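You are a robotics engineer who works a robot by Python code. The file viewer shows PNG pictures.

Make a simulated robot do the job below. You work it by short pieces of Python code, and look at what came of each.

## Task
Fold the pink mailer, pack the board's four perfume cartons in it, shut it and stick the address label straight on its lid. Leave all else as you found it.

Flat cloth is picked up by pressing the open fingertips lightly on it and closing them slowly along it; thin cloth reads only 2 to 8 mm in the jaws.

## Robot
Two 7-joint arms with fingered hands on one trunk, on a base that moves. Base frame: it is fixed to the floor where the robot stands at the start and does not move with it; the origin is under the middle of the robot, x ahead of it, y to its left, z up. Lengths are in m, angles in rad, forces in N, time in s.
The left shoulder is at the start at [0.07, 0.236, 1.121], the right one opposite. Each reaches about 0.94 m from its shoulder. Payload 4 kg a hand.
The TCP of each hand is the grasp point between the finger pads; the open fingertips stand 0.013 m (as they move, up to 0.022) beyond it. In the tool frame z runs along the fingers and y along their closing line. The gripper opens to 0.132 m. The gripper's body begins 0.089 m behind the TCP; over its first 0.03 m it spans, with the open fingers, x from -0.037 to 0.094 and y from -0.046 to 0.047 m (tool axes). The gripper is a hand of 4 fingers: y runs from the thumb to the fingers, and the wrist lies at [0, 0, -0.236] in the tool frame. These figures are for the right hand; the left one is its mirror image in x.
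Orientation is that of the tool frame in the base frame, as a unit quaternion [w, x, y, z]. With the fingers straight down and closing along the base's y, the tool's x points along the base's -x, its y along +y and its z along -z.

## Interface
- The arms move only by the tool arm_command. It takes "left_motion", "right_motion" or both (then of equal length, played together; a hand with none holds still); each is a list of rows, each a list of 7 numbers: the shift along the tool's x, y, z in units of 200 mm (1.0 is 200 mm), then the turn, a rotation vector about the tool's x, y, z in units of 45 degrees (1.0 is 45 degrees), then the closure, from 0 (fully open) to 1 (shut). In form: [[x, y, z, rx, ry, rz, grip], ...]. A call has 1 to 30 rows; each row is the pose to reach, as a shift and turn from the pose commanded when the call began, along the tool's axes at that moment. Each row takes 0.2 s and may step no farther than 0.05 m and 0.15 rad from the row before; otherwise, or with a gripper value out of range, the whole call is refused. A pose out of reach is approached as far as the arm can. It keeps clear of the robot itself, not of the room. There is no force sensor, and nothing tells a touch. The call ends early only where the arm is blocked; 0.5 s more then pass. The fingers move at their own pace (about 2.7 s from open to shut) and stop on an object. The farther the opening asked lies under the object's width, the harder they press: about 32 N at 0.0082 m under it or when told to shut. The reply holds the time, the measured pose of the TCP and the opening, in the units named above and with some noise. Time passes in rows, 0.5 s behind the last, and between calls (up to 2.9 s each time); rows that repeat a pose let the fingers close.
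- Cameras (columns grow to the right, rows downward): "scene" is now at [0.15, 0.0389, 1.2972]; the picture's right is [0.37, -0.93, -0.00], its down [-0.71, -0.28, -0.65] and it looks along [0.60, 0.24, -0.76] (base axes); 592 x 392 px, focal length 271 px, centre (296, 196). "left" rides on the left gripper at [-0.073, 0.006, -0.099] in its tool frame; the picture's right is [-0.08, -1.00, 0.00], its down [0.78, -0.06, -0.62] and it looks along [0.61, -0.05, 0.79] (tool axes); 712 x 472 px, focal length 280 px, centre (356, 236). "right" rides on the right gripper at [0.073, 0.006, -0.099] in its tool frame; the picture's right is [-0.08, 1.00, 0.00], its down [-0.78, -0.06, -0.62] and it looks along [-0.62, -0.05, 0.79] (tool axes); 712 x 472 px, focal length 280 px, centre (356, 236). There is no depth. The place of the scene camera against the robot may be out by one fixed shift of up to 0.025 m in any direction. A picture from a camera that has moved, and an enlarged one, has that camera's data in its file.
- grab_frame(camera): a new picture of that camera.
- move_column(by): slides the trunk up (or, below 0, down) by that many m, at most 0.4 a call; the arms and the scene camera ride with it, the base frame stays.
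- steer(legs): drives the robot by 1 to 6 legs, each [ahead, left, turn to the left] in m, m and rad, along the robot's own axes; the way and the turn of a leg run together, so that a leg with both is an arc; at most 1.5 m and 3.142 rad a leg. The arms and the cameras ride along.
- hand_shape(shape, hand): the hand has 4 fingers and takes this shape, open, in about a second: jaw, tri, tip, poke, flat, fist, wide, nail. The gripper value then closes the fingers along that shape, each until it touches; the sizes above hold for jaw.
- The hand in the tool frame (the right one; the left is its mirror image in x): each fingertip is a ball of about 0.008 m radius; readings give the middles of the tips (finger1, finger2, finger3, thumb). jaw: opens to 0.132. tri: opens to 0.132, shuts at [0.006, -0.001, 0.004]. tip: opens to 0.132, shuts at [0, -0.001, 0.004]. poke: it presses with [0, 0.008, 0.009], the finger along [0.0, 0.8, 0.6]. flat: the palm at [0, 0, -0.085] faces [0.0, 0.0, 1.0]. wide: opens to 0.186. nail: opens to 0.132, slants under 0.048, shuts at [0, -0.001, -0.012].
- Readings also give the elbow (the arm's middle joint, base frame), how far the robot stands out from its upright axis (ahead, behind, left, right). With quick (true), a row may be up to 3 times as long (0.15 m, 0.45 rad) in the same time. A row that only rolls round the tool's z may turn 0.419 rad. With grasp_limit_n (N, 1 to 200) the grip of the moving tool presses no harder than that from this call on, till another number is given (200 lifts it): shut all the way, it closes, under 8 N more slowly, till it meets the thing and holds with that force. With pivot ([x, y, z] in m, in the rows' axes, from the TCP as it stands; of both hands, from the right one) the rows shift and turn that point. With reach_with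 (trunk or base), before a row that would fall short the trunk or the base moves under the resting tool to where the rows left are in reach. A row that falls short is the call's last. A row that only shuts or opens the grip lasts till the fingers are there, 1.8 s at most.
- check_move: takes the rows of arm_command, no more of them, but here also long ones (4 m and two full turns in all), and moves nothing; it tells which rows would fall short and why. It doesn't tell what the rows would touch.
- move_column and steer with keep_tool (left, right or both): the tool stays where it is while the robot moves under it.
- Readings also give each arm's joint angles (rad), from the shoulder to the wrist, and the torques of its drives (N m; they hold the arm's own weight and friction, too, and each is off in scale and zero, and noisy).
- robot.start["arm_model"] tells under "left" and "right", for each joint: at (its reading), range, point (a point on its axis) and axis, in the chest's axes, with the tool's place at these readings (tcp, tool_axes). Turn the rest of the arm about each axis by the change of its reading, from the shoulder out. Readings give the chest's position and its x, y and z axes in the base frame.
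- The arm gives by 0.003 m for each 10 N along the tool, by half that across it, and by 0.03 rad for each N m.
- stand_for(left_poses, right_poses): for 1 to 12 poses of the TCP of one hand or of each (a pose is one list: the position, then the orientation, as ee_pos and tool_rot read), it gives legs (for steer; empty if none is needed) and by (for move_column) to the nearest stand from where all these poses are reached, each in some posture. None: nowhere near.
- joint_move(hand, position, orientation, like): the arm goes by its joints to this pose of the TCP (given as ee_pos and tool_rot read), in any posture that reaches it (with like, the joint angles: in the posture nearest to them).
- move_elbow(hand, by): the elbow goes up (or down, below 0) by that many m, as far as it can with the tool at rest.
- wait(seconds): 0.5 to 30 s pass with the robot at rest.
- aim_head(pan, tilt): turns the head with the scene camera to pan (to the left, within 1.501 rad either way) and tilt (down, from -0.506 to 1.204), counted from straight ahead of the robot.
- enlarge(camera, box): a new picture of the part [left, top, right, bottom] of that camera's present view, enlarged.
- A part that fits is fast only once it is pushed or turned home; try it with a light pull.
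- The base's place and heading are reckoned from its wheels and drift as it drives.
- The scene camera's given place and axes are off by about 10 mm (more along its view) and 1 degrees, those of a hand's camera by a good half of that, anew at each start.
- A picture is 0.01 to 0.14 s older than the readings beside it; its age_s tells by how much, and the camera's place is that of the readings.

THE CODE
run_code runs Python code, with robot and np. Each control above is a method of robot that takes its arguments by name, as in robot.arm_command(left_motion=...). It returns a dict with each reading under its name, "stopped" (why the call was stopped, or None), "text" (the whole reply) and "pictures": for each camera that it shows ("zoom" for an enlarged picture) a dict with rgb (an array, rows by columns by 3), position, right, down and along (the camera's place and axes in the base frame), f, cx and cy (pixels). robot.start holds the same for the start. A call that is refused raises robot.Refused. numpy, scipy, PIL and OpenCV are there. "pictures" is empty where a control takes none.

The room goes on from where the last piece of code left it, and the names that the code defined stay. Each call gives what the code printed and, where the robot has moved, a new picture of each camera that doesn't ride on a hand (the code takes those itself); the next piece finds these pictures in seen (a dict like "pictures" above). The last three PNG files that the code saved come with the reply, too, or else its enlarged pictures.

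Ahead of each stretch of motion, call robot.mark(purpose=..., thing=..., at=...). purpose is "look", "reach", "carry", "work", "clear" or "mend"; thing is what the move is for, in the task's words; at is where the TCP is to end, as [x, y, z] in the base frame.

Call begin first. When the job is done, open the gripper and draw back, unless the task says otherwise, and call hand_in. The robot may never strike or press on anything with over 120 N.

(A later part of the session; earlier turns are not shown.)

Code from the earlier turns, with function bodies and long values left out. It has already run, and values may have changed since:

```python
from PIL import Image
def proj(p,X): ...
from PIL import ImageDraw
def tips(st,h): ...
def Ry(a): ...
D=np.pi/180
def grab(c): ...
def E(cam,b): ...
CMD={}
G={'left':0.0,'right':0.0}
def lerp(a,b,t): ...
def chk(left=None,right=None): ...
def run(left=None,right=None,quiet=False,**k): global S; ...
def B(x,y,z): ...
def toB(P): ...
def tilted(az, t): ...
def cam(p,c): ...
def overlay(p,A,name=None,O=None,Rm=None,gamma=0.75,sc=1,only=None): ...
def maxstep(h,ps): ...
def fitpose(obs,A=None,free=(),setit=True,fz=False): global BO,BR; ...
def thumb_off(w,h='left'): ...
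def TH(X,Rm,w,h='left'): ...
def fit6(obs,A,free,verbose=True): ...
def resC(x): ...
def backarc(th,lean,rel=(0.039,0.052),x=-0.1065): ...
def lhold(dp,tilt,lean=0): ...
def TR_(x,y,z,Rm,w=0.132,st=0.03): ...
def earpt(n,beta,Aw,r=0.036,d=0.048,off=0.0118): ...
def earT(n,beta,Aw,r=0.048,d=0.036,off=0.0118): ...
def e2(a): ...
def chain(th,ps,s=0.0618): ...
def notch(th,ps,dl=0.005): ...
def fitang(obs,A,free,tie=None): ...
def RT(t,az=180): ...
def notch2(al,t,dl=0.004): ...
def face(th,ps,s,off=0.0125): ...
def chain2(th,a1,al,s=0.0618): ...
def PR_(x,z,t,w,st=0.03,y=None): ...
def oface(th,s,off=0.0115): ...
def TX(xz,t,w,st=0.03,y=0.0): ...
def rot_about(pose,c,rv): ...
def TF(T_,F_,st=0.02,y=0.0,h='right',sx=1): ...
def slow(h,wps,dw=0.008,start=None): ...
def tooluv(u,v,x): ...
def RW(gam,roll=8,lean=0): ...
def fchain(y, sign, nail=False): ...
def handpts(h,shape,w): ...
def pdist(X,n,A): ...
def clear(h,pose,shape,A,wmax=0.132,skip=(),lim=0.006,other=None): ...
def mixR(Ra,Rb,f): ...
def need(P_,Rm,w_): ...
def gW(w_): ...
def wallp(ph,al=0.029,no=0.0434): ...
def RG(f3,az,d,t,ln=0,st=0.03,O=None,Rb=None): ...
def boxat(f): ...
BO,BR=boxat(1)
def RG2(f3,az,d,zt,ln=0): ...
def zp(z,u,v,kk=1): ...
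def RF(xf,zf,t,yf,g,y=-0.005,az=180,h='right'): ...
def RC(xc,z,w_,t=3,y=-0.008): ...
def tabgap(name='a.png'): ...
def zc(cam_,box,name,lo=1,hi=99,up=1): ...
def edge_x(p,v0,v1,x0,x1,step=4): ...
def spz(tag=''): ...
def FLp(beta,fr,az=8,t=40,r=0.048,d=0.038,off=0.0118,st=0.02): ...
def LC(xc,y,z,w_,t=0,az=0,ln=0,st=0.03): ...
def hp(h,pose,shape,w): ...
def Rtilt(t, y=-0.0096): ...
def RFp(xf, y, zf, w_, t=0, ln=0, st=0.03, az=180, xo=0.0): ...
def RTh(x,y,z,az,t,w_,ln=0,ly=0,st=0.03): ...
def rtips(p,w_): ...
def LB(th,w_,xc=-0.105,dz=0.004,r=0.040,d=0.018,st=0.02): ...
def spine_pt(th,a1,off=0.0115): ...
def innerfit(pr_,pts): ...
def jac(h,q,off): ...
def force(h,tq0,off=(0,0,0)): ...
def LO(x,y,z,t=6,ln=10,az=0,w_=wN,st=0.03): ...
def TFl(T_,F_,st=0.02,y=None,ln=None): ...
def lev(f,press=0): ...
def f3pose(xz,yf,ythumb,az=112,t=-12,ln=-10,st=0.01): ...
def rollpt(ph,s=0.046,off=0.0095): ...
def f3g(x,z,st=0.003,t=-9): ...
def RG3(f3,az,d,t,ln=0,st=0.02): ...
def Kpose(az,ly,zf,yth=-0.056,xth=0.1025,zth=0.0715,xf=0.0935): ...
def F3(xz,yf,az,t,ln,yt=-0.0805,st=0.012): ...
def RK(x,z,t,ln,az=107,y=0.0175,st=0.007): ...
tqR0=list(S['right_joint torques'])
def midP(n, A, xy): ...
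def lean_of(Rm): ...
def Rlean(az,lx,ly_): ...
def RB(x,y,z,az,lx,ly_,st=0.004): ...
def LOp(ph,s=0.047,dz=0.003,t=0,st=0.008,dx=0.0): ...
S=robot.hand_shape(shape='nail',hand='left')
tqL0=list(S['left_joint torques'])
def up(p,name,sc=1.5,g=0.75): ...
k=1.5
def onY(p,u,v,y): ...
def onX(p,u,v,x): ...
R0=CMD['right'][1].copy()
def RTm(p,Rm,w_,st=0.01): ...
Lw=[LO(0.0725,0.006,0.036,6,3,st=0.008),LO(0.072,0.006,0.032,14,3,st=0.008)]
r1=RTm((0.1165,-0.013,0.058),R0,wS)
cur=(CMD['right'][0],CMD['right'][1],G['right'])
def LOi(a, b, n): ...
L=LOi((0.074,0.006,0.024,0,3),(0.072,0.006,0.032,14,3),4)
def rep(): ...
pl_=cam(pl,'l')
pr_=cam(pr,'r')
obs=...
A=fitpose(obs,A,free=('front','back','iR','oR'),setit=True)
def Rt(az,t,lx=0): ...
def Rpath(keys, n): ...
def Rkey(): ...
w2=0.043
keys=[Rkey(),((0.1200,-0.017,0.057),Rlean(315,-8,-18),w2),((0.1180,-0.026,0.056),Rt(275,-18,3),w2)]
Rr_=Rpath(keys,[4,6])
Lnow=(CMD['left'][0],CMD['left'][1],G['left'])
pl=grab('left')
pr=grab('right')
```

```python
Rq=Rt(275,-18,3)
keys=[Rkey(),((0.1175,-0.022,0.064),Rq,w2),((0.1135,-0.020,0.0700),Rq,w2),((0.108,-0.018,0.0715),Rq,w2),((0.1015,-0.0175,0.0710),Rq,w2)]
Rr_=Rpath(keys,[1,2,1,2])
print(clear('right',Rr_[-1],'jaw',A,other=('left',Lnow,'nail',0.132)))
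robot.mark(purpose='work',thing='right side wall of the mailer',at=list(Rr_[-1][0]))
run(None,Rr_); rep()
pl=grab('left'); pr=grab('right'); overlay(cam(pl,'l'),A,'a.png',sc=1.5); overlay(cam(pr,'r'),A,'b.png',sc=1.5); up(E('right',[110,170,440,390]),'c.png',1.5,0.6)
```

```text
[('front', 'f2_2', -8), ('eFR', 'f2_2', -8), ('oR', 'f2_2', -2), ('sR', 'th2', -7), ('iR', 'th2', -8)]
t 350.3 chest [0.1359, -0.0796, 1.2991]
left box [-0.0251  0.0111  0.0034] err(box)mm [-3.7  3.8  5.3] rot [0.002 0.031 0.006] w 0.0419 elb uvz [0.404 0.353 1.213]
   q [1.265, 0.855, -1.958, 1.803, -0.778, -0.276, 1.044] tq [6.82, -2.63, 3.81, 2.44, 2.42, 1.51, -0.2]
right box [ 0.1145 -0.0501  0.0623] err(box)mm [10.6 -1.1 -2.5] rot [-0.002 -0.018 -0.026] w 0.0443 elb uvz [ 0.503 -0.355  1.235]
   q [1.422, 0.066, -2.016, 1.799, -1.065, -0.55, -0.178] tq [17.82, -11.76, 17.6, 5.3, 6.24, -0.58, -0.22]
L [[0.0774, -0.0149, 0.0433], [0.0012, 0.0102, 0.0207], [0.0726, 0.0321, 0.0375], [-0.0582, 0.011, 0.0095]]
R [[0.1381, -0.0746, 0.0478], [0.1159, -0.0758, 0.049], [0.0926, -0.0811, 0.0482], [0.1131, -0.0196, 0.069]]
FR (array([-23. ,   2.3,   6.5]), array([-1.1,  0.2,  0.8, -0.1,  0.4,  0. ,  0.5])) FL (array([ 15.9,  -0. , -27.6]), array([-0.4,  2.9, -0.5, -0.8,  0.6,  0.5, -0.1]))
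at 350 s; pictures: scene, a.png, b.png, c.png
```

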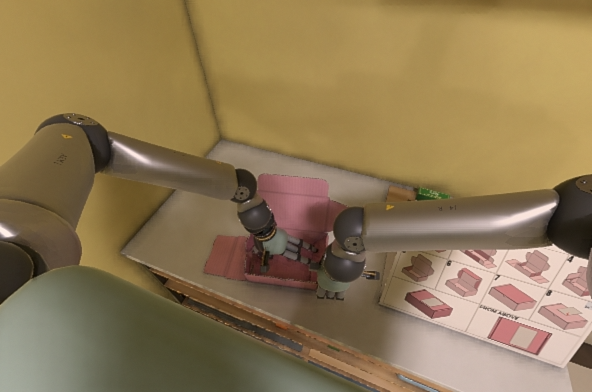

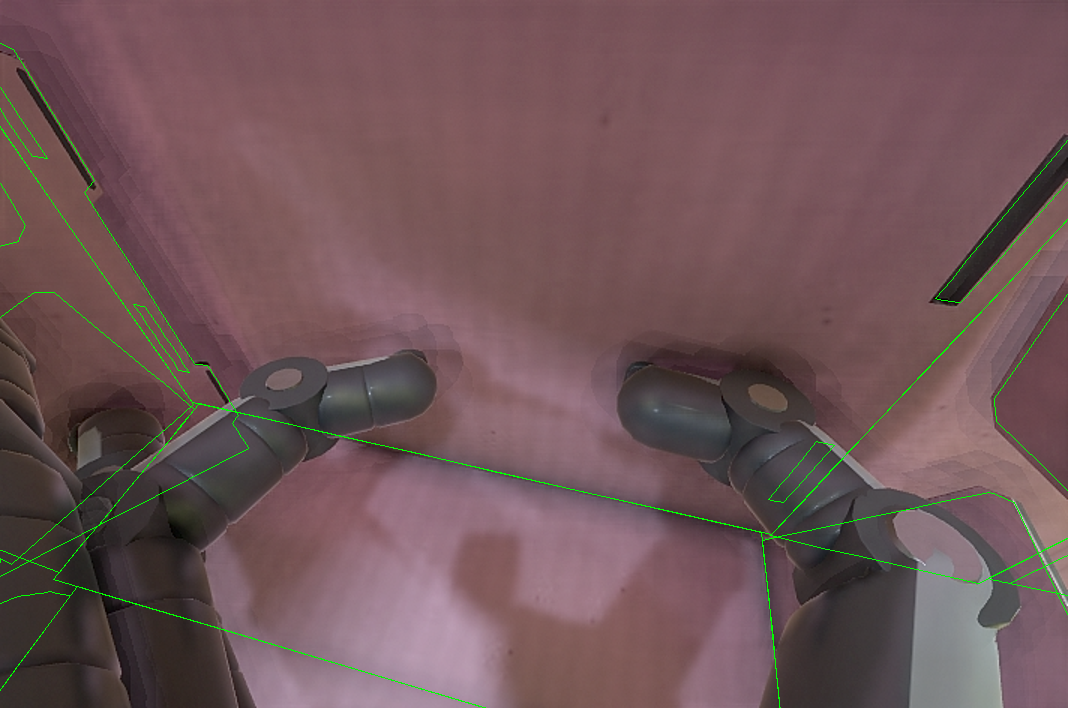

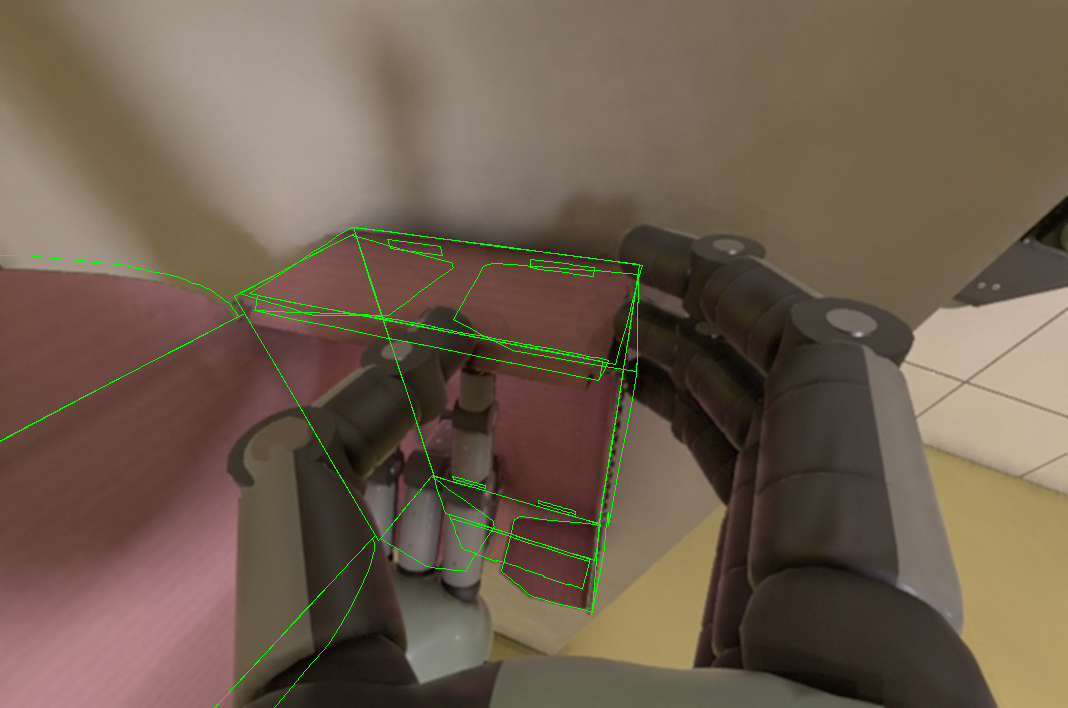

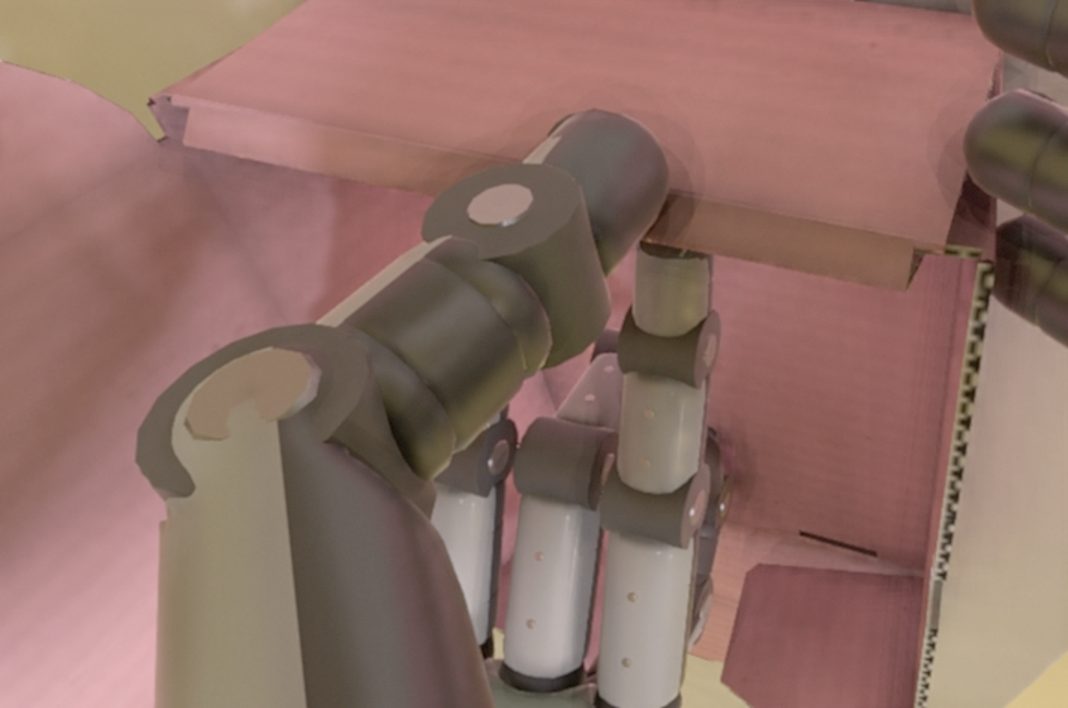

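```python
keys=[Rkey(),((0.1095,-0.019,0.0770),Rt(279,-22,2),w2),((0.1025,-0.019,0.0795),Rt(285,-24,0),w2),((0.1025,-0.019,0.071),Rt(285,-24,0),w2)]
Rr_=Rpath(keys,[2,2,2])
def ftips(h,p,w_):  # jaw finger centres
    s_=1 if h=='right' else -1
    return toB(np.array([p[0]+p[1]@np.array([s_*x,w_/2+0.0082,0.005]) for x in (0.023,0,-0.023)])).round(4)
for p in Rr_: print(ftips('right',p,w2)[1:].tolist(),clear('right',p,'jaw',A,other=('left',Lnow,'nail',0.132)))
run(None,Rr_); rep()
pl=grab('left'); pr=grab('right'); overlay(cam(pl,'l'),A,'a.png',sc=1.5); overlay(cam(pr,'r'),A,'b.png',sc=1.5); zr=E('right',[110,170,440,390]); up(zr,'c.png',1.5,0.6)
```

```text
[[0.1122, -0.078, 0.0594], [0.0894, -0.0808, 0.0604]] [('front', 'f3_2', -6), ('eFR', 'f2_2', -3), ('oR', 'f2_2', -1), ('sR', 'th2', 2), ('iR', 'th2', 2)]
[[0.1175, -0.0751, 0.0527], [0.0948, -0.0787, 0.0535]] [('front', 'f3_2', -7), ('eFR', 'f2_2', 2), ('oR', 'f2_2', 0), ('sR', 'th2', -2), ('iR', 'th2', 0)]
[[0.1173, -0.0742, 0.053], [0.0948, -0.079, 0.0535]] [('front', 'f3_2', -7), ('eFR', 'f2_2', 2), ('oR', 'f2_2', -1), ('sR', 'th2', -2), ('iR', 'th2', -1)]
[[0.117, -0.0731, 0.0535], [0.0948, -0.079, 0.0535]] [('front', 'f3_2', -7), ('eFR', 'f2_2', 1), ('oR', 'f2_2', -2), ('sR', 'th2', 0), ('iR', 'th2', 0)]
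[[0.117, -0.0731, 0.0492], [0.0948, -0.079, 0.0492]] [('front', 'f3_2', -7), ('eFR', 'f2_2', 1), ('oR', 'f2_2', -1), ('sR', 'th2', -4), ('iR', 'th2', -4)]
[[0.117, -0.0731, 0.045], [0.0948, -0.079, 0.045]] [('front', 'f3_2', -6), ('eFR', 'f2_2', 1), ('oR', 'f2_2', -1), ('sR', 'th2', -8), ('iR', 'th2', -9)]
t 352.0 chest [0.1357, -0.0769, 1.2978]
left box [-0.0246  0.0112  0.0033] err(box)mm [-3.2  3.9  5.2] rot [0.004 0.029 0.006] w 0.0415 elb uvz [0.405 0.351 1.211]
   q [1.265, 0.848, -1.957, 1.799, -0.778, -0.278, 1.045] tq [6.57, -1.33, 2.1, 0.83, 1.21, 1.05, -0.02]
right box [ 0.1083 -0.0486  0.0624] err(box)mm [-2.2  0.2  0.8] rot [ 0.007  0.002 -0.003] w 0.0442 elb uvz [ 0.507 -0.364  1.236]
   q [1.438, 0.084, -2.086, 1.871, -0.939, -0.681, -0.379] tq [15.05, -0.72, 5.61, 2.49, -0.08, -0.05, 0.2]
L [[0.0722, -0.0151, 0.0353], [0.0017, 0.0103, 0.0206], [0.0726, 0.0315, 0.0397], [-0.057, 0.0109, 0.0085]]
R [[0.1362, -0.0662, 0.0459], [0.1147, -0.0718, 0.0463], [0.0918, -0.078, 0.0461], [0.1005, -0.0188, 0.0718]]
FR (array([-1.6, -1.5, -0.7]), array([-1.6,  0.4, -0.1,  0.3, -0. , -0.4, -0.1])) FL (array([ 12.1,   0.5, -28.7]), array([ 0.1,  2.1, -0.7, -1. ,  0.5,  0.6,  0.1]))
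at 352 s; pictures: scene, a.png, b.png, c.png
```

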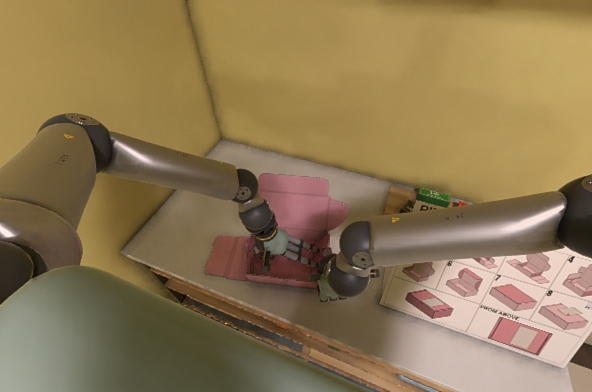

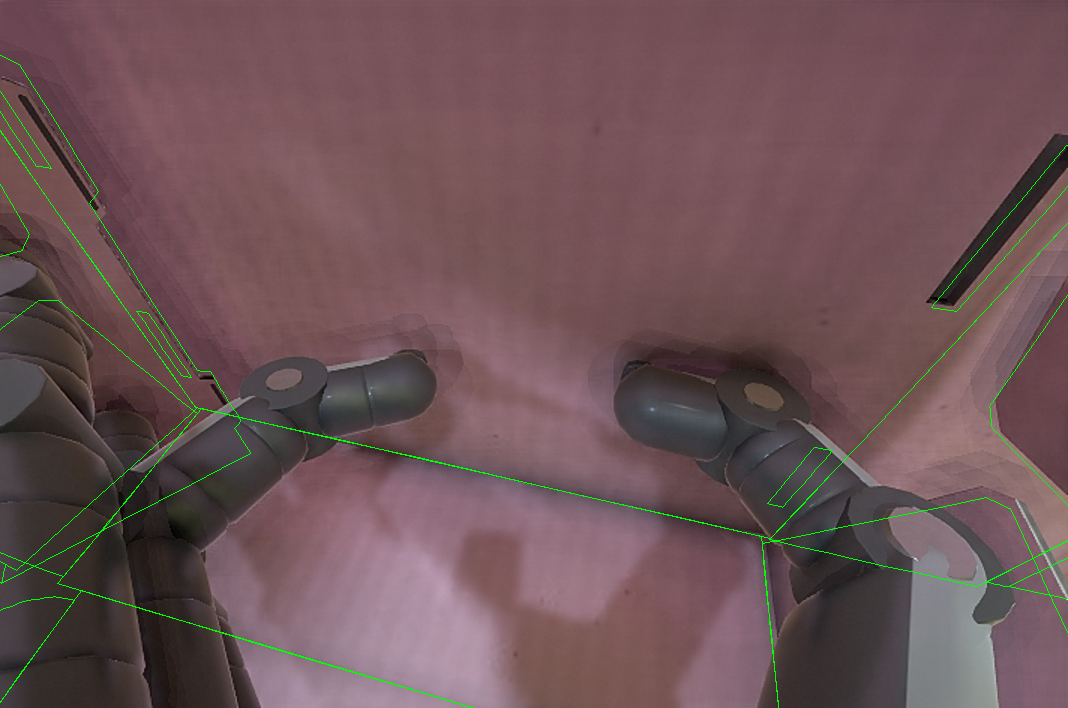

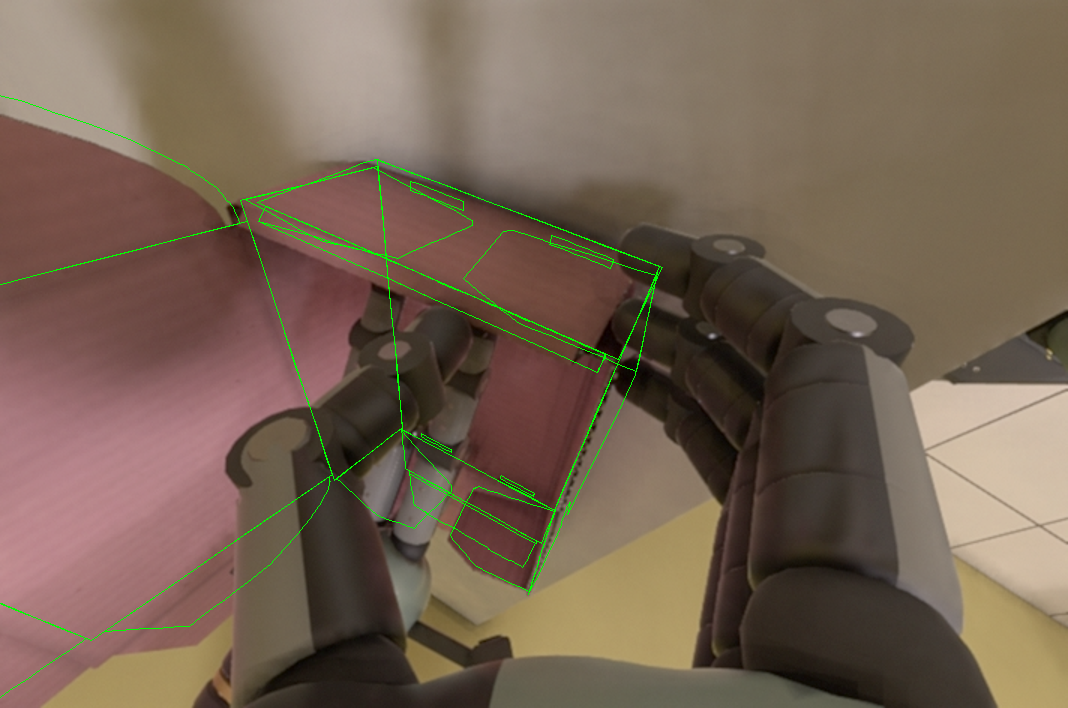

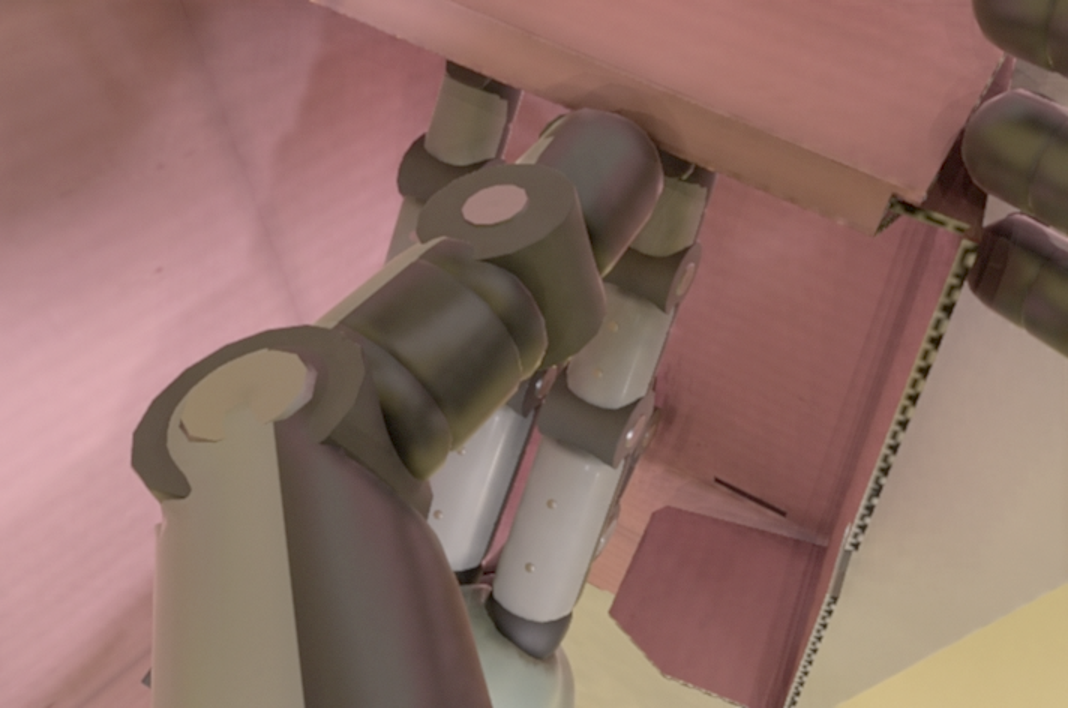

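```python
zb=E('right',[130,90,290,200]); up(zb,'a.png',1.5,0.6); print(zb['rgb'].shape)
pl_=cam(pl,'l'); pr_=cam(pr,'r'); ZR=cam(zr,'r')
obs=[(('base',(-0.1015,-0.0225)),pl_,939/k,303/k),('wFR',ZR,975/k,240/k),(('back',(0.103,0.131)),pr_,229/k,207/k),
 (('base',(-0.1015,-0.0225)),ZR,715/k,481/k),(('base',(-0.1015,-0.0505)),ZR,786/k,514/k),
 (('iR',(0.2377,0.0237)),pl_,200/k,374/k),(('iR',(0.2377,-0.0237)),pl_,98/k,223/k),(('oR',(0.17,-0.0697)),ZR,922/k,203/k),(('iR',(0.176,-0.0657)),ZR,878/k,234/k),(('base',(0.109,-0.0697)),ZR,1008/k,58/k)]
A=fitpose(obs,A,free=('front','back','iR','oR','sR'),setit=True)
overlay(pr_,A,'b.png',sc=1.5); rep()
```

```text
(472, 712, 3)
pose uvz [0.548 0.059 0.753] yaw rel table 14.1 shift(box) [-5.2  5.  -0. ] {'front': 81.3, 'back': 72.9, 'iR': 120.3, 'oR': 86.6, 'sR': 35.9} res mm [5.3 2.  1.7 0.4 0.8 0.1 0.2 0.5 0.4 7.1]
L [[0.077, -0.0217, 0.0354], [0.007, 0.0052, 0.0206], [0.0784, 0.0249, 0.0397], [-0.0517, 0.007, 0.0085]]
R [[0.1399, -0.0742, 0.0459], [0.1182, -0.0793, 0.0463], [0.0952, -0.085, 0.0461], [0.1051, -0.026, 0.0718]]
FR (array([-1.6, -1.4, -0.7]), array([-1.6,  0.4, -0.1,  0.3, -0. , -0.4, -0.1])) FL (array([ 12.1,   0.2, -28.7]), array([ 0.1,  2.1, -0.7, -1. ,  0.5,  0.6,  0.1]))
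at 352 s; pictures: a.png, b.png
```

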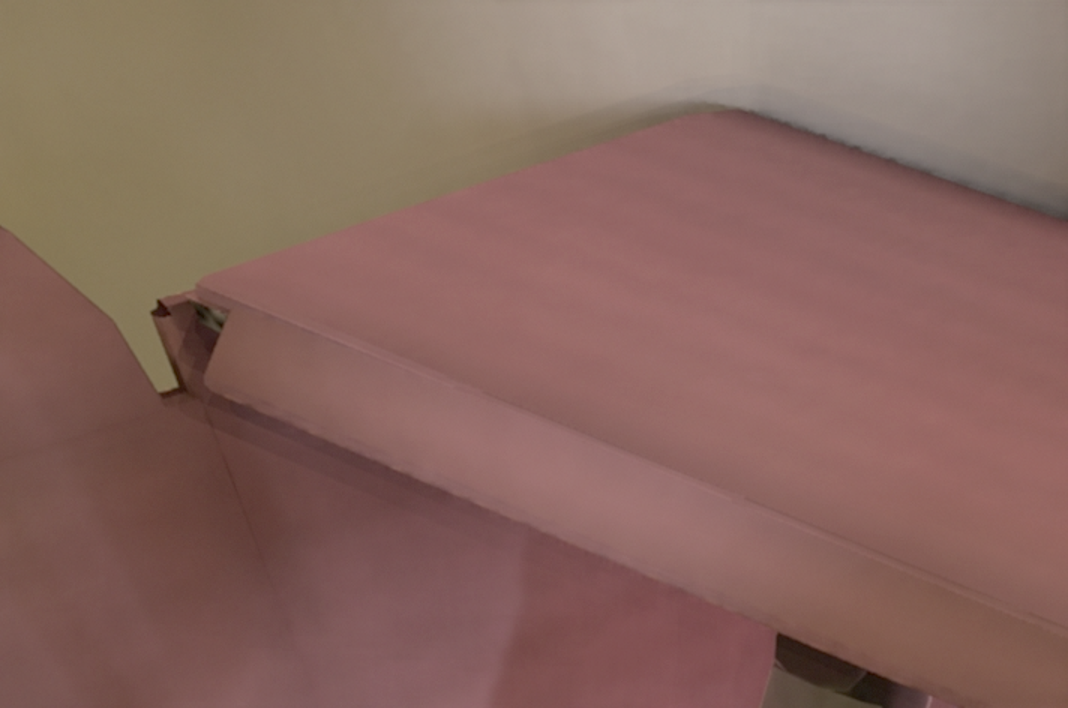

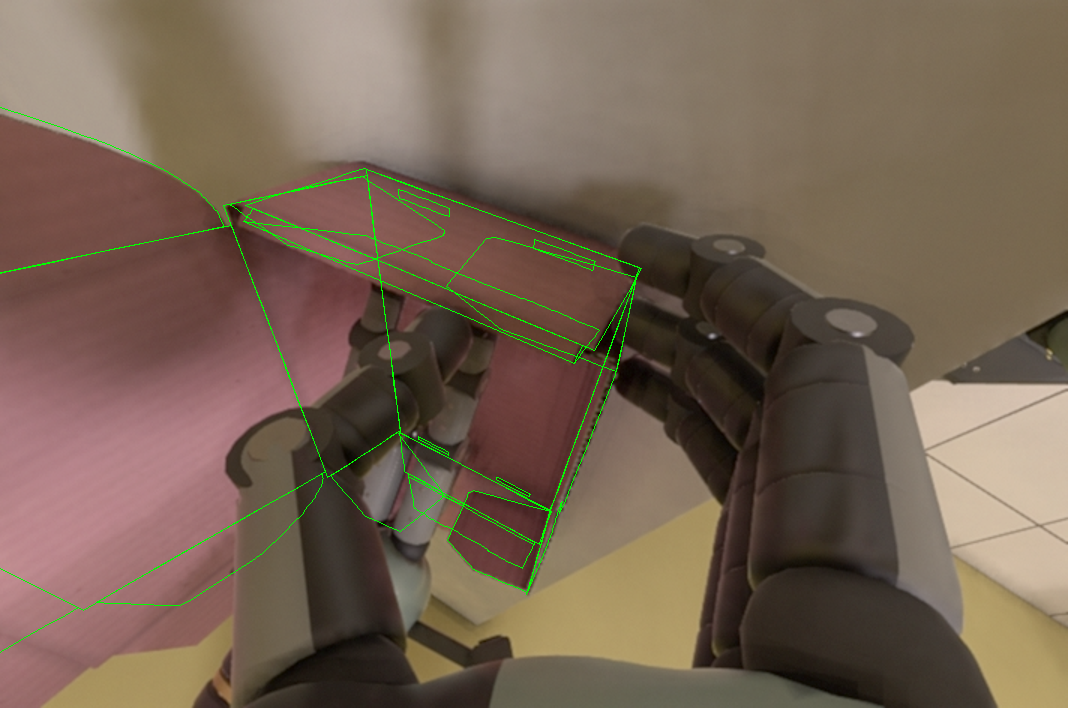

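```python
zc1=E('right',[370,150,470,260]); up(zc1,'a.png',1.5,0.6)
zl=E('left',[560,60,712,360]); up(zl,'b.png',1.5,0.7)
ze=E('scene',[190,160,380,310]); up(ze,'c.png',1.8,0.7)
```

```text
at 352 s; pictures: a.png, b.png, c.png
```

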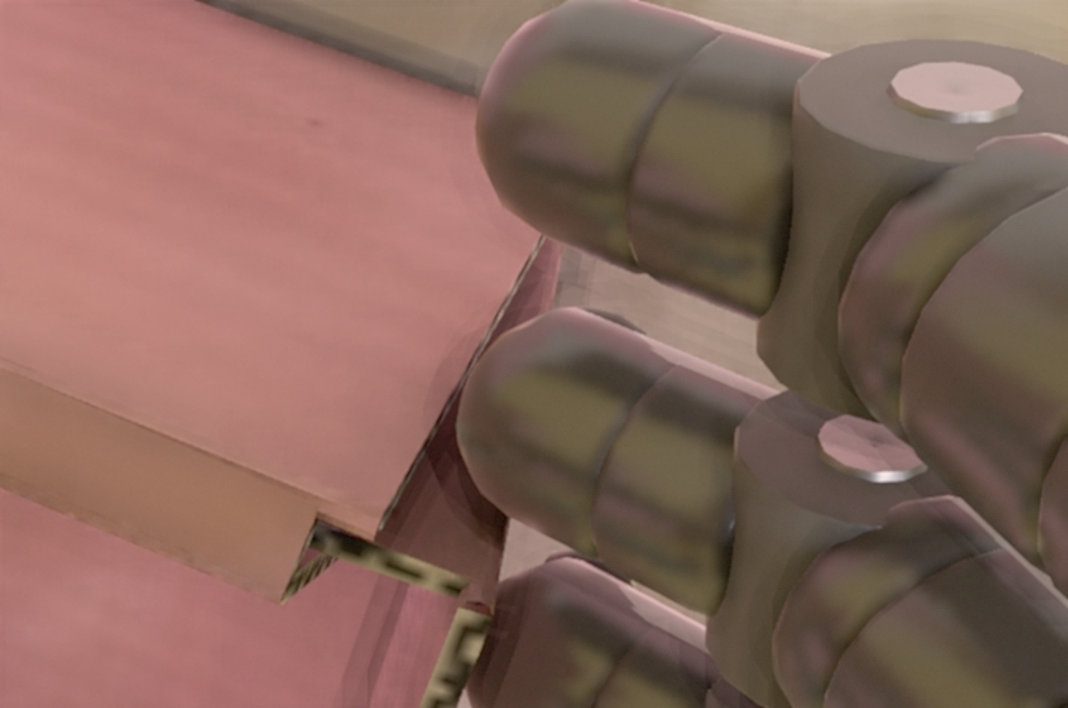

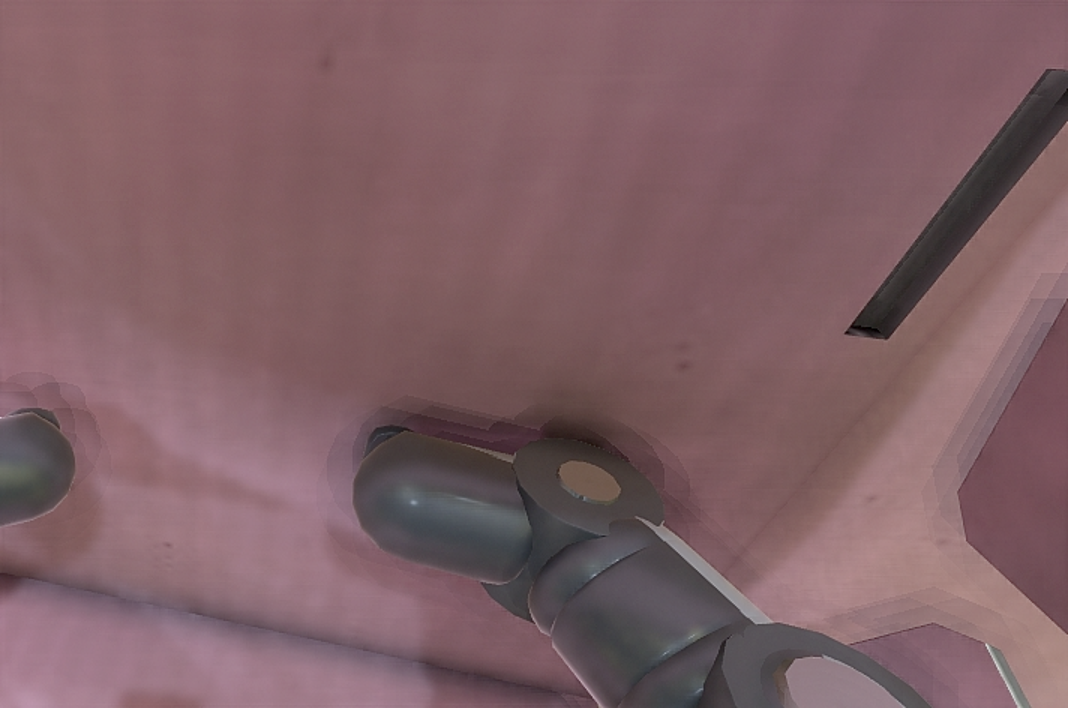

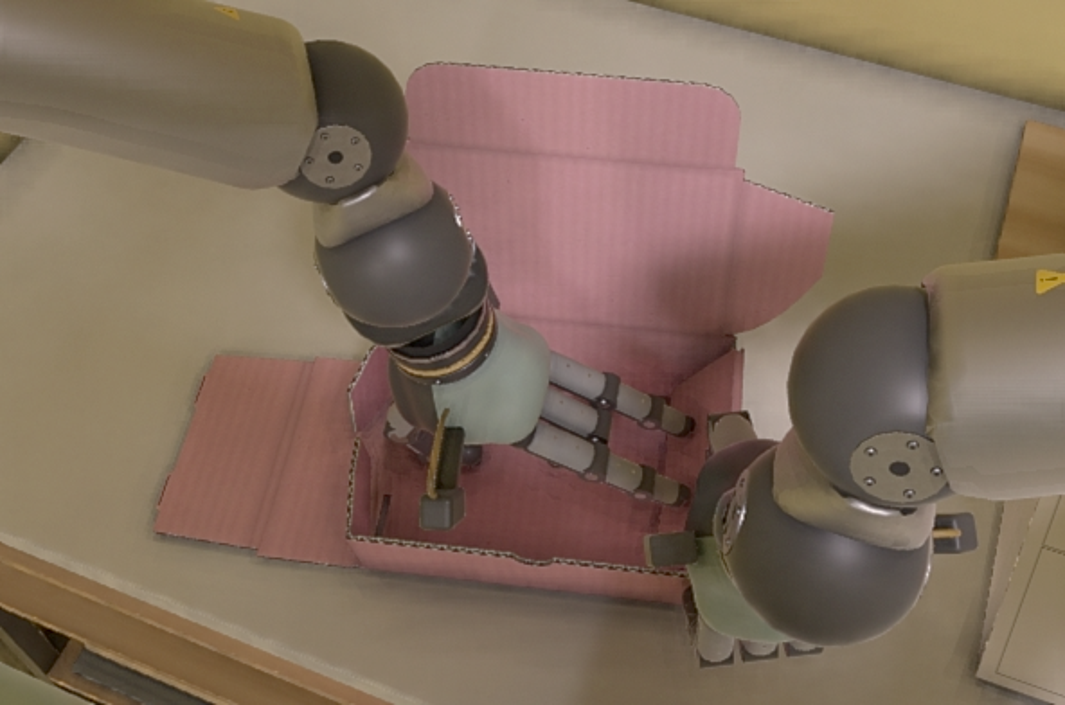

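```python
ZB=cam(zb,'r'); ZC=cam(zc1,'r'); ZL=cam(zl,'l'); ZE=cam(ze,'s'); qe=ze['rgb'].shape[1]*1.8/1065*1.0; print(ze['rgb'].shape); 
obs=[(('base',(-0.1015,-0.0225)),ZL,866/k,336/k),(('base',(-0.1015,-0.0505)),ZL,1062/k,70/k),('wFR',ZC,478/k,610/k),(('back',(0.103,0.131)),ZB,158/k,310/k),
 (('base',(-0.1015,-0.0225)),ZR,715/k,481/k),(('base',(-0.1015,-0.0505)),ZR,786/k,514/k),
 (('iR',(0.2377,0.0237)),pl_,200/k,374/k),(('iR',(0.2377,-0.0237)),pl_,98/k,223/k),(('oR',(0.17,-0.0697)),ZC,378/k,533/k),(('iR',(0.176,-0.0657)),ZC,282/k,602/k),
 (('oR',(0.17,0.0697)),ZB,197/k,285/k),(('iR',(0.176,0.0657)),ZB,205/k,385/k),(('base',(0.109,0.0697)),ZB,735/k,108/k),
 ('iFL',ZE,155/1.8,533/1.8),('iBL',ZE,218/1.8,356/1.8),('wFL',ZE,348/1.8,538/1.8),('lidR',ZE,742/1.8,168/1.8)]
A=fitpose(obs,A,free=('front','back','iR','oR','sR'),setit=True)
_=fit6(obs,A,('front','back','iR','oR','sR'))
rep()
print('F outer',onY(ZC,317/k,512/k,-0.0657),'inner',onY(ZC,282/k,602/k,-0.0657),'B outer',onY(ZB,230/k,308/k,0.0657),'inner',onY(ZB,205/k,385/k,0.0657))
```

```text
(392, 592, 3)
pose uvz [0.549 0.053 0.753] yaw rel table 14.3 shift(box) [ 5.6 -0.3  0.1] {'front': 82.0, 'back': 81.2, 'iR': 118.5, 'oR': 91.5, 'sR': 32.6} res mm [2.6 3.7 2.4 1.7 2.9 1.9 0.2 0.2 0.3 1.1 2.5 2.  2.6 0.4 2.4 2.4 3.1]
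shift mm [ 1.5 -0.9  2.8] rot deg [-0.   0.1  0.2] {'front': 82.1, 'back': 81.9, 'iR': 94.8, 'oR': 91.5, 'sR': 55.5} res [3.  3.4 2.  0.7 1.1 1.3 0.9 1.  0.7 1.  1.  1.4 3.1 0.5 2.1 1.4 1.4]
L [[0.0713, -0.0216, 0.0352], [0.0014, 0.0055, 0.0205], [0.0728, 0.025, 0.0396], [-0.0572, 0.0075, 0.0084]]
R [[0.134, -0.0743, 0.0458], [0.1124, -0.0794, 0.0462], [0.0894, -0.085, 0.046], [0.0995, -0.026, 0.0716]]
FR (array([-1.6, -1.4, -0.7]), array([-1.6,  0.4, -0.1,  0.3, -0. , -0.4, -0.1])) FL (array([ 12.1,   0.2, -28.7]), array([ 0.1,  2.1, -0.7, -1. ,  0.5,  0.6,  0.1]))
F outer [ 0.1098 -0.0657  0.0667] inner [ 0.104  -0.0657  0.0699] B outer [0.1077 0.0657 0.065 ] inner [0.1025 0.0657 0.0693]
at 352 s; pictures: none, as the robot has not moved
```

```python
zt=E('right',[240,170,380,270]); ZT_=cam(zt,'r')
im=Image.fromarray(np.clip((zt['rgb']/255.)**0.6*255,0,255).astype(np.uint8)).resize((1068,708),Image.BICUBIC); d=ImageDraw.Draw(im)
T=tips(S,'right')[3]; c=proj(ZT_,T[None])[0]*1.5; dist=(T-ZT_['position'])@np.array(ZT_['along']); r=ZT_['f']*1.5*0.009/dist
d.ellipse([c[0]-r,c[1]-r,c[0]+r,c[1]+r],outline=(0,255,0)); print(c,r,toB(ZT_['position']))
for x,z,col in ((0.1025,0.068,(255,255,0)),(0.101,0.0625,(0,255,255)),(0.108,0.0625,(0,0,255))):
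    Q=proj(ZT_,np.array([B(x,y,z) for y in (-0.066,0.03)]))*1.5; d.line([tuple(q_) for q_ in Q],fill=col)
im.save('a.png')
```

```text
[466.9727 350.1853] 135.14210209148834 [ 0.188  -0.0816  0.1568]
at 352 s; pictures: a.png
```

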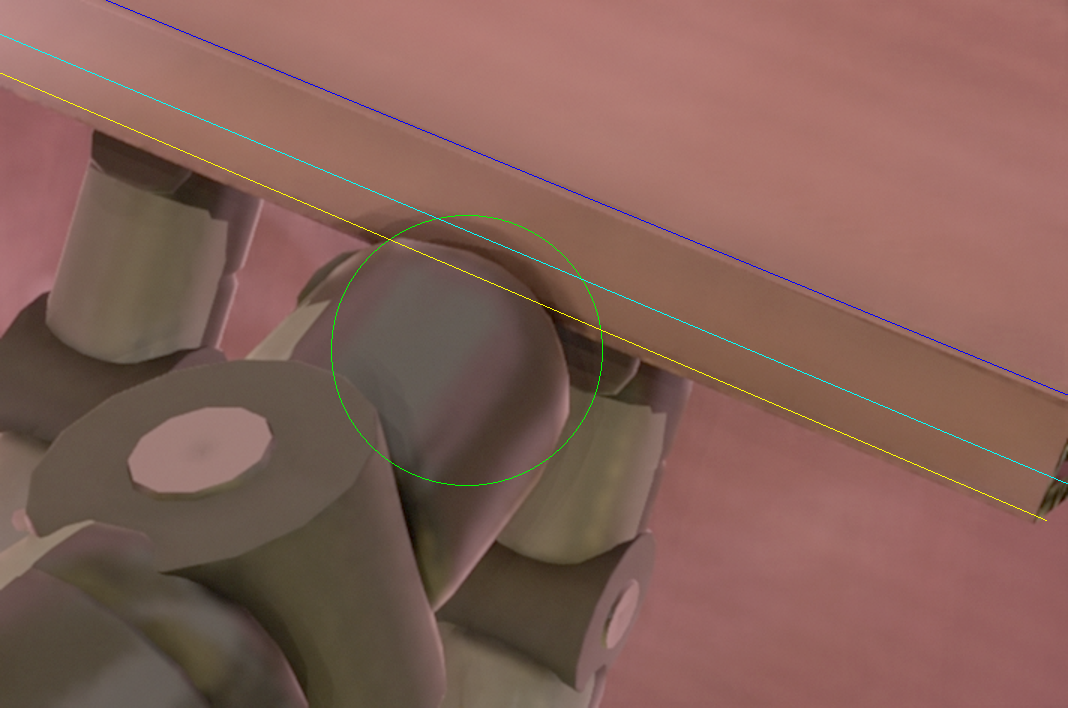

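```python
print(np.round(S['left_fingertips'],4)); print(np.round(S['right_fingertips'],4)); print(Rkey()[0],lean_of(CMD['right'][1]))
Rb=BR.T@CMD['right'][1]; print('az',np.arctan2(Rb[1,1],Rb[0,1])/D%360)
Lb=BR.T@CMD['left'][1]; print('left az',np.arctan2(Lb[1,1],Lb[0,1])/D, toB(CMD['left'][0]+CMD['left'][1]@np.array([0,0.1005,-0.01])))
```

```text
[[-0.0239  0.1019 -0.0119]
 [ 0.0002  0.0294 -0.0113]
 [ 0.0229  0.1024 -0.0136]
 [-0.0002 -0.0305 -0.012 ]]
[[ 0.0225  0.0289  0.005 ]
 [ 0.0003  0.0286  0.0047]
 [-0.0234  0.0288  0.0049]
 [ 0.0001 -0.0319  0.0042]]
[ 0.103  -0.0327  0.0857] [  6.  -23.4]
az 283.61136147384855
left az -2.746430544286814 [ 0.0732 -0.0021  0.0319]
at 352 s; pictures: none, as the robot has not moved
```

```python
def Rkey():
    w_=(1-G['right'])*0.132; Rm=CMD['right'][1]; off=-TH(np.zeros(3),Rm,w_,'right')
    return (toB(CMD['right'][0]+off),Rm,w_)
k0=Rkey(); print(k0[0])
x0,y0=k0[0][:2]
Lc=(CMD['left'][0],CMD['left'][1],G['left']); Pth=tips(S,'left')[3]
def rotpose(p,C,Rd,d=np.zeros(3)): return (C+Rd@(p[0]-C)+d,Rd@p[1],p[2])
Ll=[rotpose(Lc,Pth,BR@Ry(-a*D)@BR.T,np.array([0,0,-dz])) for a,dz in ((1.5,0.002),(3,0.004),(3.5,0.004))]
print(toB(Ll[-1][0]+Ll[-1][1]@np.array([0,0.1005,-0.01])))
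Rq=Rt(288,-24,0)
keys=[k0,((x0+0.001,y0+0.002,0.0700),Rq,w2),((x0+0.001,y0+0.0095,0.0700),Rq,w2),((x0+0.001,y0+0.0095,0.063),Rq,w2)]
Rr_=Rpath(keys,[2,3,3])
robot.mark(purpose='work',thing='right side wall of the mailer',at=list(Rr_[-1][0]))
run(Ll,Rr_); rep(); print(np.round(S['right_fingertips'],4))
pl=grab('left'); pr=grab('right'); overlay(cam(pl,'l'),A,'a.png',sc=1.5); overlay(cam(pr,'r'),A,'b.png',sc=1.5); zr=E('right',[130,90,450,300]); up(zr,'c.png',1.5,0.6)
```

```text
[ 0.1015 -0.0263  0.0709]
[ 0.0715 -0.0021  0.0359]
t 354.3 chest [0.132, -0.0796, 1.2981]
left box [-0.0245  0.007   0.0045] err(box)mm [-3.3  4.   8.3] rot [0.011 0.053 0.004] w 0.0409 elb uvz [0.392 0.358 1.211]
   q [1.255, 0.876, -1.951, 1.801, -0.737, -0.258, 1.007] tq [4.96, 0.42, 0.7, -0.17, 1.03, 0.67, -0.06]
right box [ 0.1096 -0.05    0.0629] err(box)mm [-2.4 -3.9  9.3] rot [0.027 0.01  0.001] w 0.0444 elb uvz [ 0.504 -0.374  1.241]
   q [1.449, 0.115, -2.112, 1.864, -0.836, -0.667, -0.534] tq [13.47, 0.71, 2.41, -1.11, -0.31, 0.23, 0.37]
L [[0.0689, -0.0214, 0.0375], [0.0011, 0.0052, 0.0227], [0.0721, 0.0253, 0.0413], [-0.0581, 0.0075, 0.009]]
R [[0.1384, -0.0658, 0.0459], [0.1175, -0.073, 0.0448], [0.0947, -0.08, 0.046], [0.1002, -0.0209, 0.0729]]
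FR (array([ -2.8,   6.8, -14.2]), array([-1.2,  0.3, -0.3,  0.4,  0.2, -0.3,  0. ])) FL (array([ 12. ,   1.4, -32.1]), array([-0.7,  3.6, -0.9, -1. ,  0.8,  0.7,  0. ]))
[[ 0.0225  0.0289  0.005 ]
 [ 0.0004  0.0297  0.0058]
 [-0.0234  0.0288  0.0049]
 [ 0.0001 -0.0319  0.0042]]
at 355 s; pictures: scene, a.png, b.png, c.png
```

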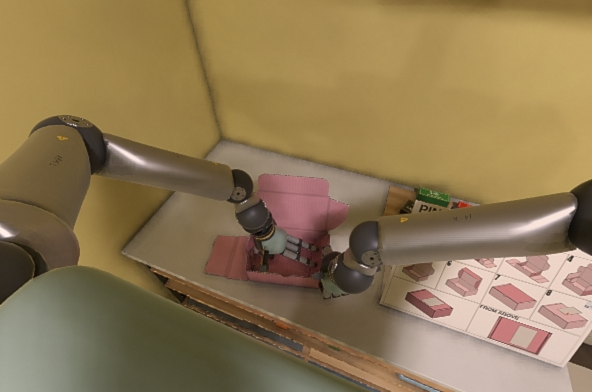

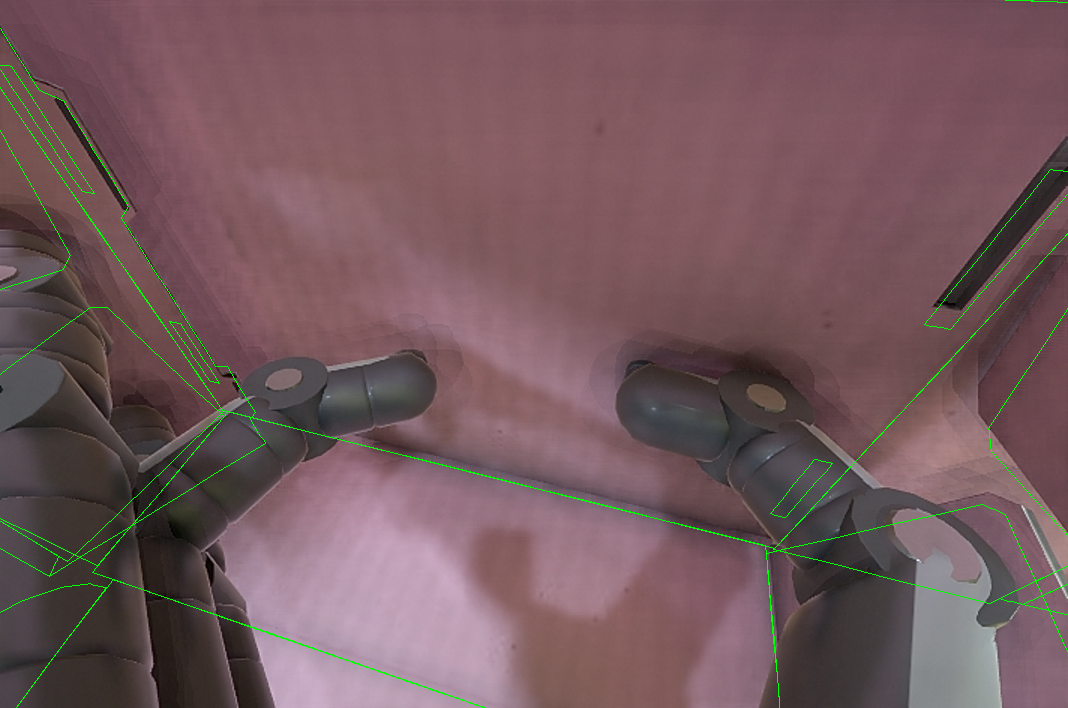

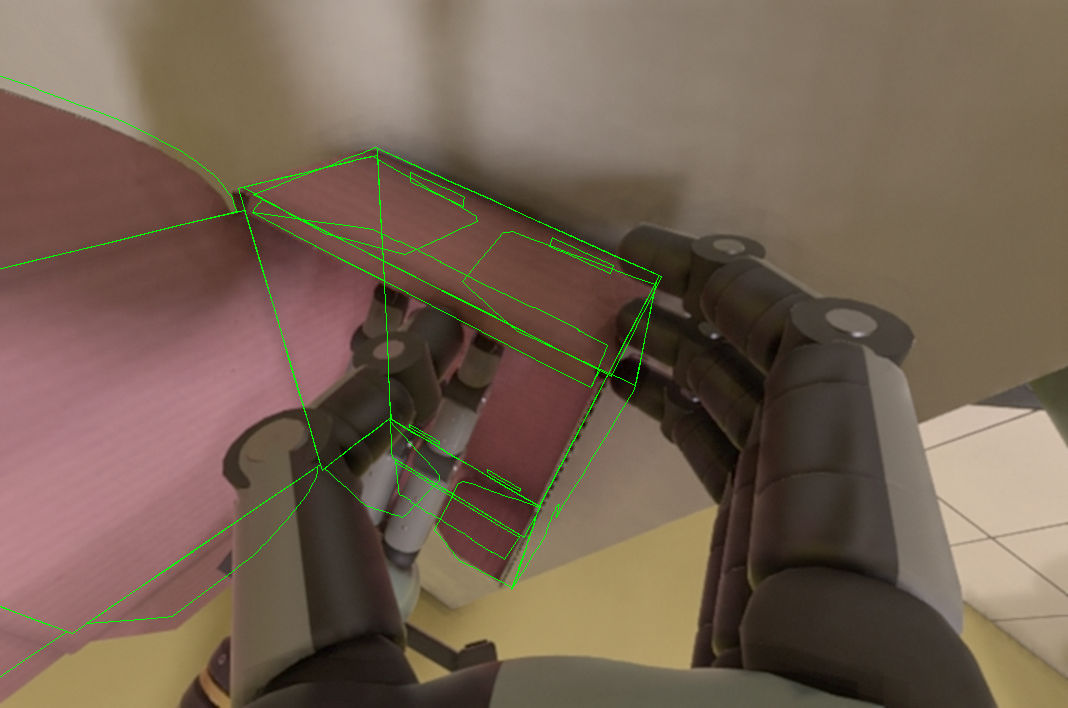

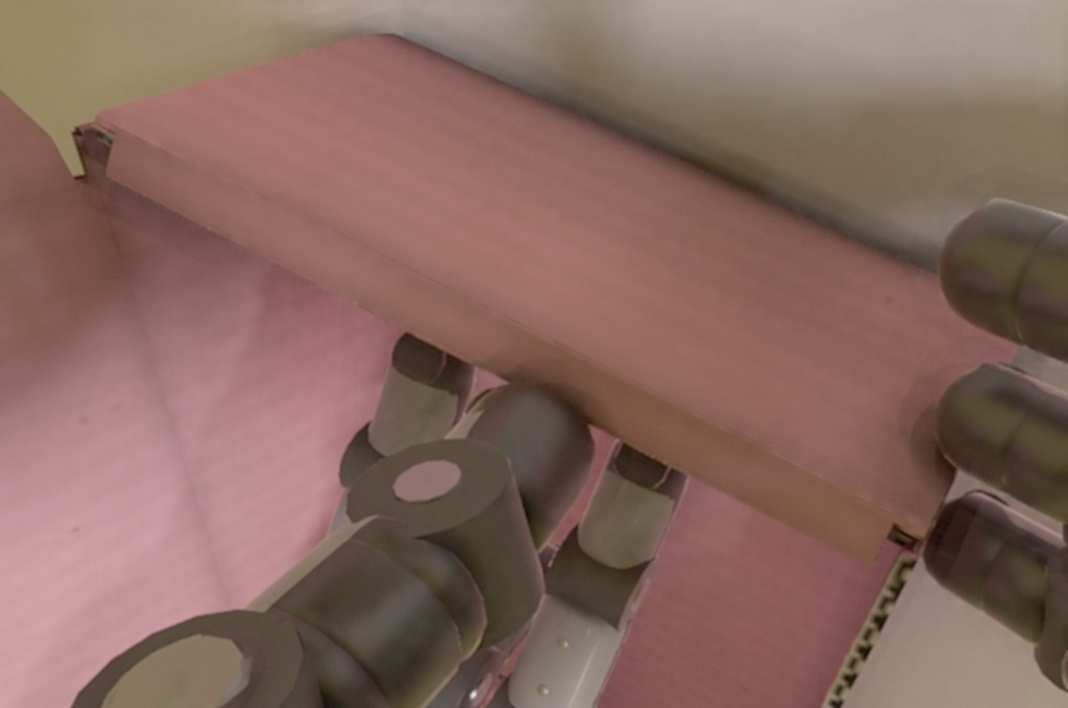

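```python
k0=Rkey()
keys=[k0,(k0[0]+np.array([0,-0.001,-0.009]),k0[1],w2)]
Rr_=Rpath(keys,[3])
run(None,Rr_); rep(); print(np.round(S['right_fingertips'],4))
pl=grab('left'); pr=grab('right'); overlay(cam(pl,'l'),A,'a.png',sc=1.5); zr=E('right',[130,90,450,300]); up(zr,'c.png',1.5,0.6)
```

```text
t 355.5 chest [0.1316, -0.0792, 1.2983]
left box [-0.0251  0.0078  0.0035] err(box)mm [-3.9  4.8  7.3] rot [0.011 0.053 0.004] w 0.0405 elb uvz [0.392 0.358 1.211]
   q [1.253, 0.874, -1.953, 1.801, -0.737, -0.26, 1.007] tq [4.65, 0.14, 1.39, 0.1, 1.35, 0.99, -0.06]
right box [ 0.1087 -0.0485  0.0573] err(box)mm [-3.3 -1.3 12.7] rot [0.031 0.004 0.014] w 0.0479 elb uvz [ 0.506 -0.376  1.237]
   q [1.44, 0.113, -2.124, 1.854, -0.812, -0.674, -0.564] tq [9.6, 1.37, -0.9, -0.06, -1.25, 1.24, 0.67]
L [[0.0716, -0.0207, 0.0392], [0.0005, 0.0061, 0.0217], [0.0704, 0.0254, 0.0402], [-0.0574, 0.0082, 0.0077]]
R [[0.138, -0.0619, 0.0409], [0.1166, -0.0718, 0.0399], [0.0947, -0.0766, 0.0408], [0.0976, -0.0161, 0.0707]]
FR (array([ -0.1,   3. , -18.5]), array([-2. ,  0.1, -0.3,  0.5,  0.4, -0.4,  0.3])) FL (array([ 13.2,   1. , -32. ]), array([-1.1,  4. , -0.6, -1.2,  0.9,  0.8,  0. ]))
[[ 0.0233  0.0272  0.0053]
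 [-0.0001  0.0298  0.005 ]
 [-0.0224  0.027   0.0051]
 [ 0.     -0.0366  0.0028]]
at 355 s; pictures: scene, a.png, c.png
```

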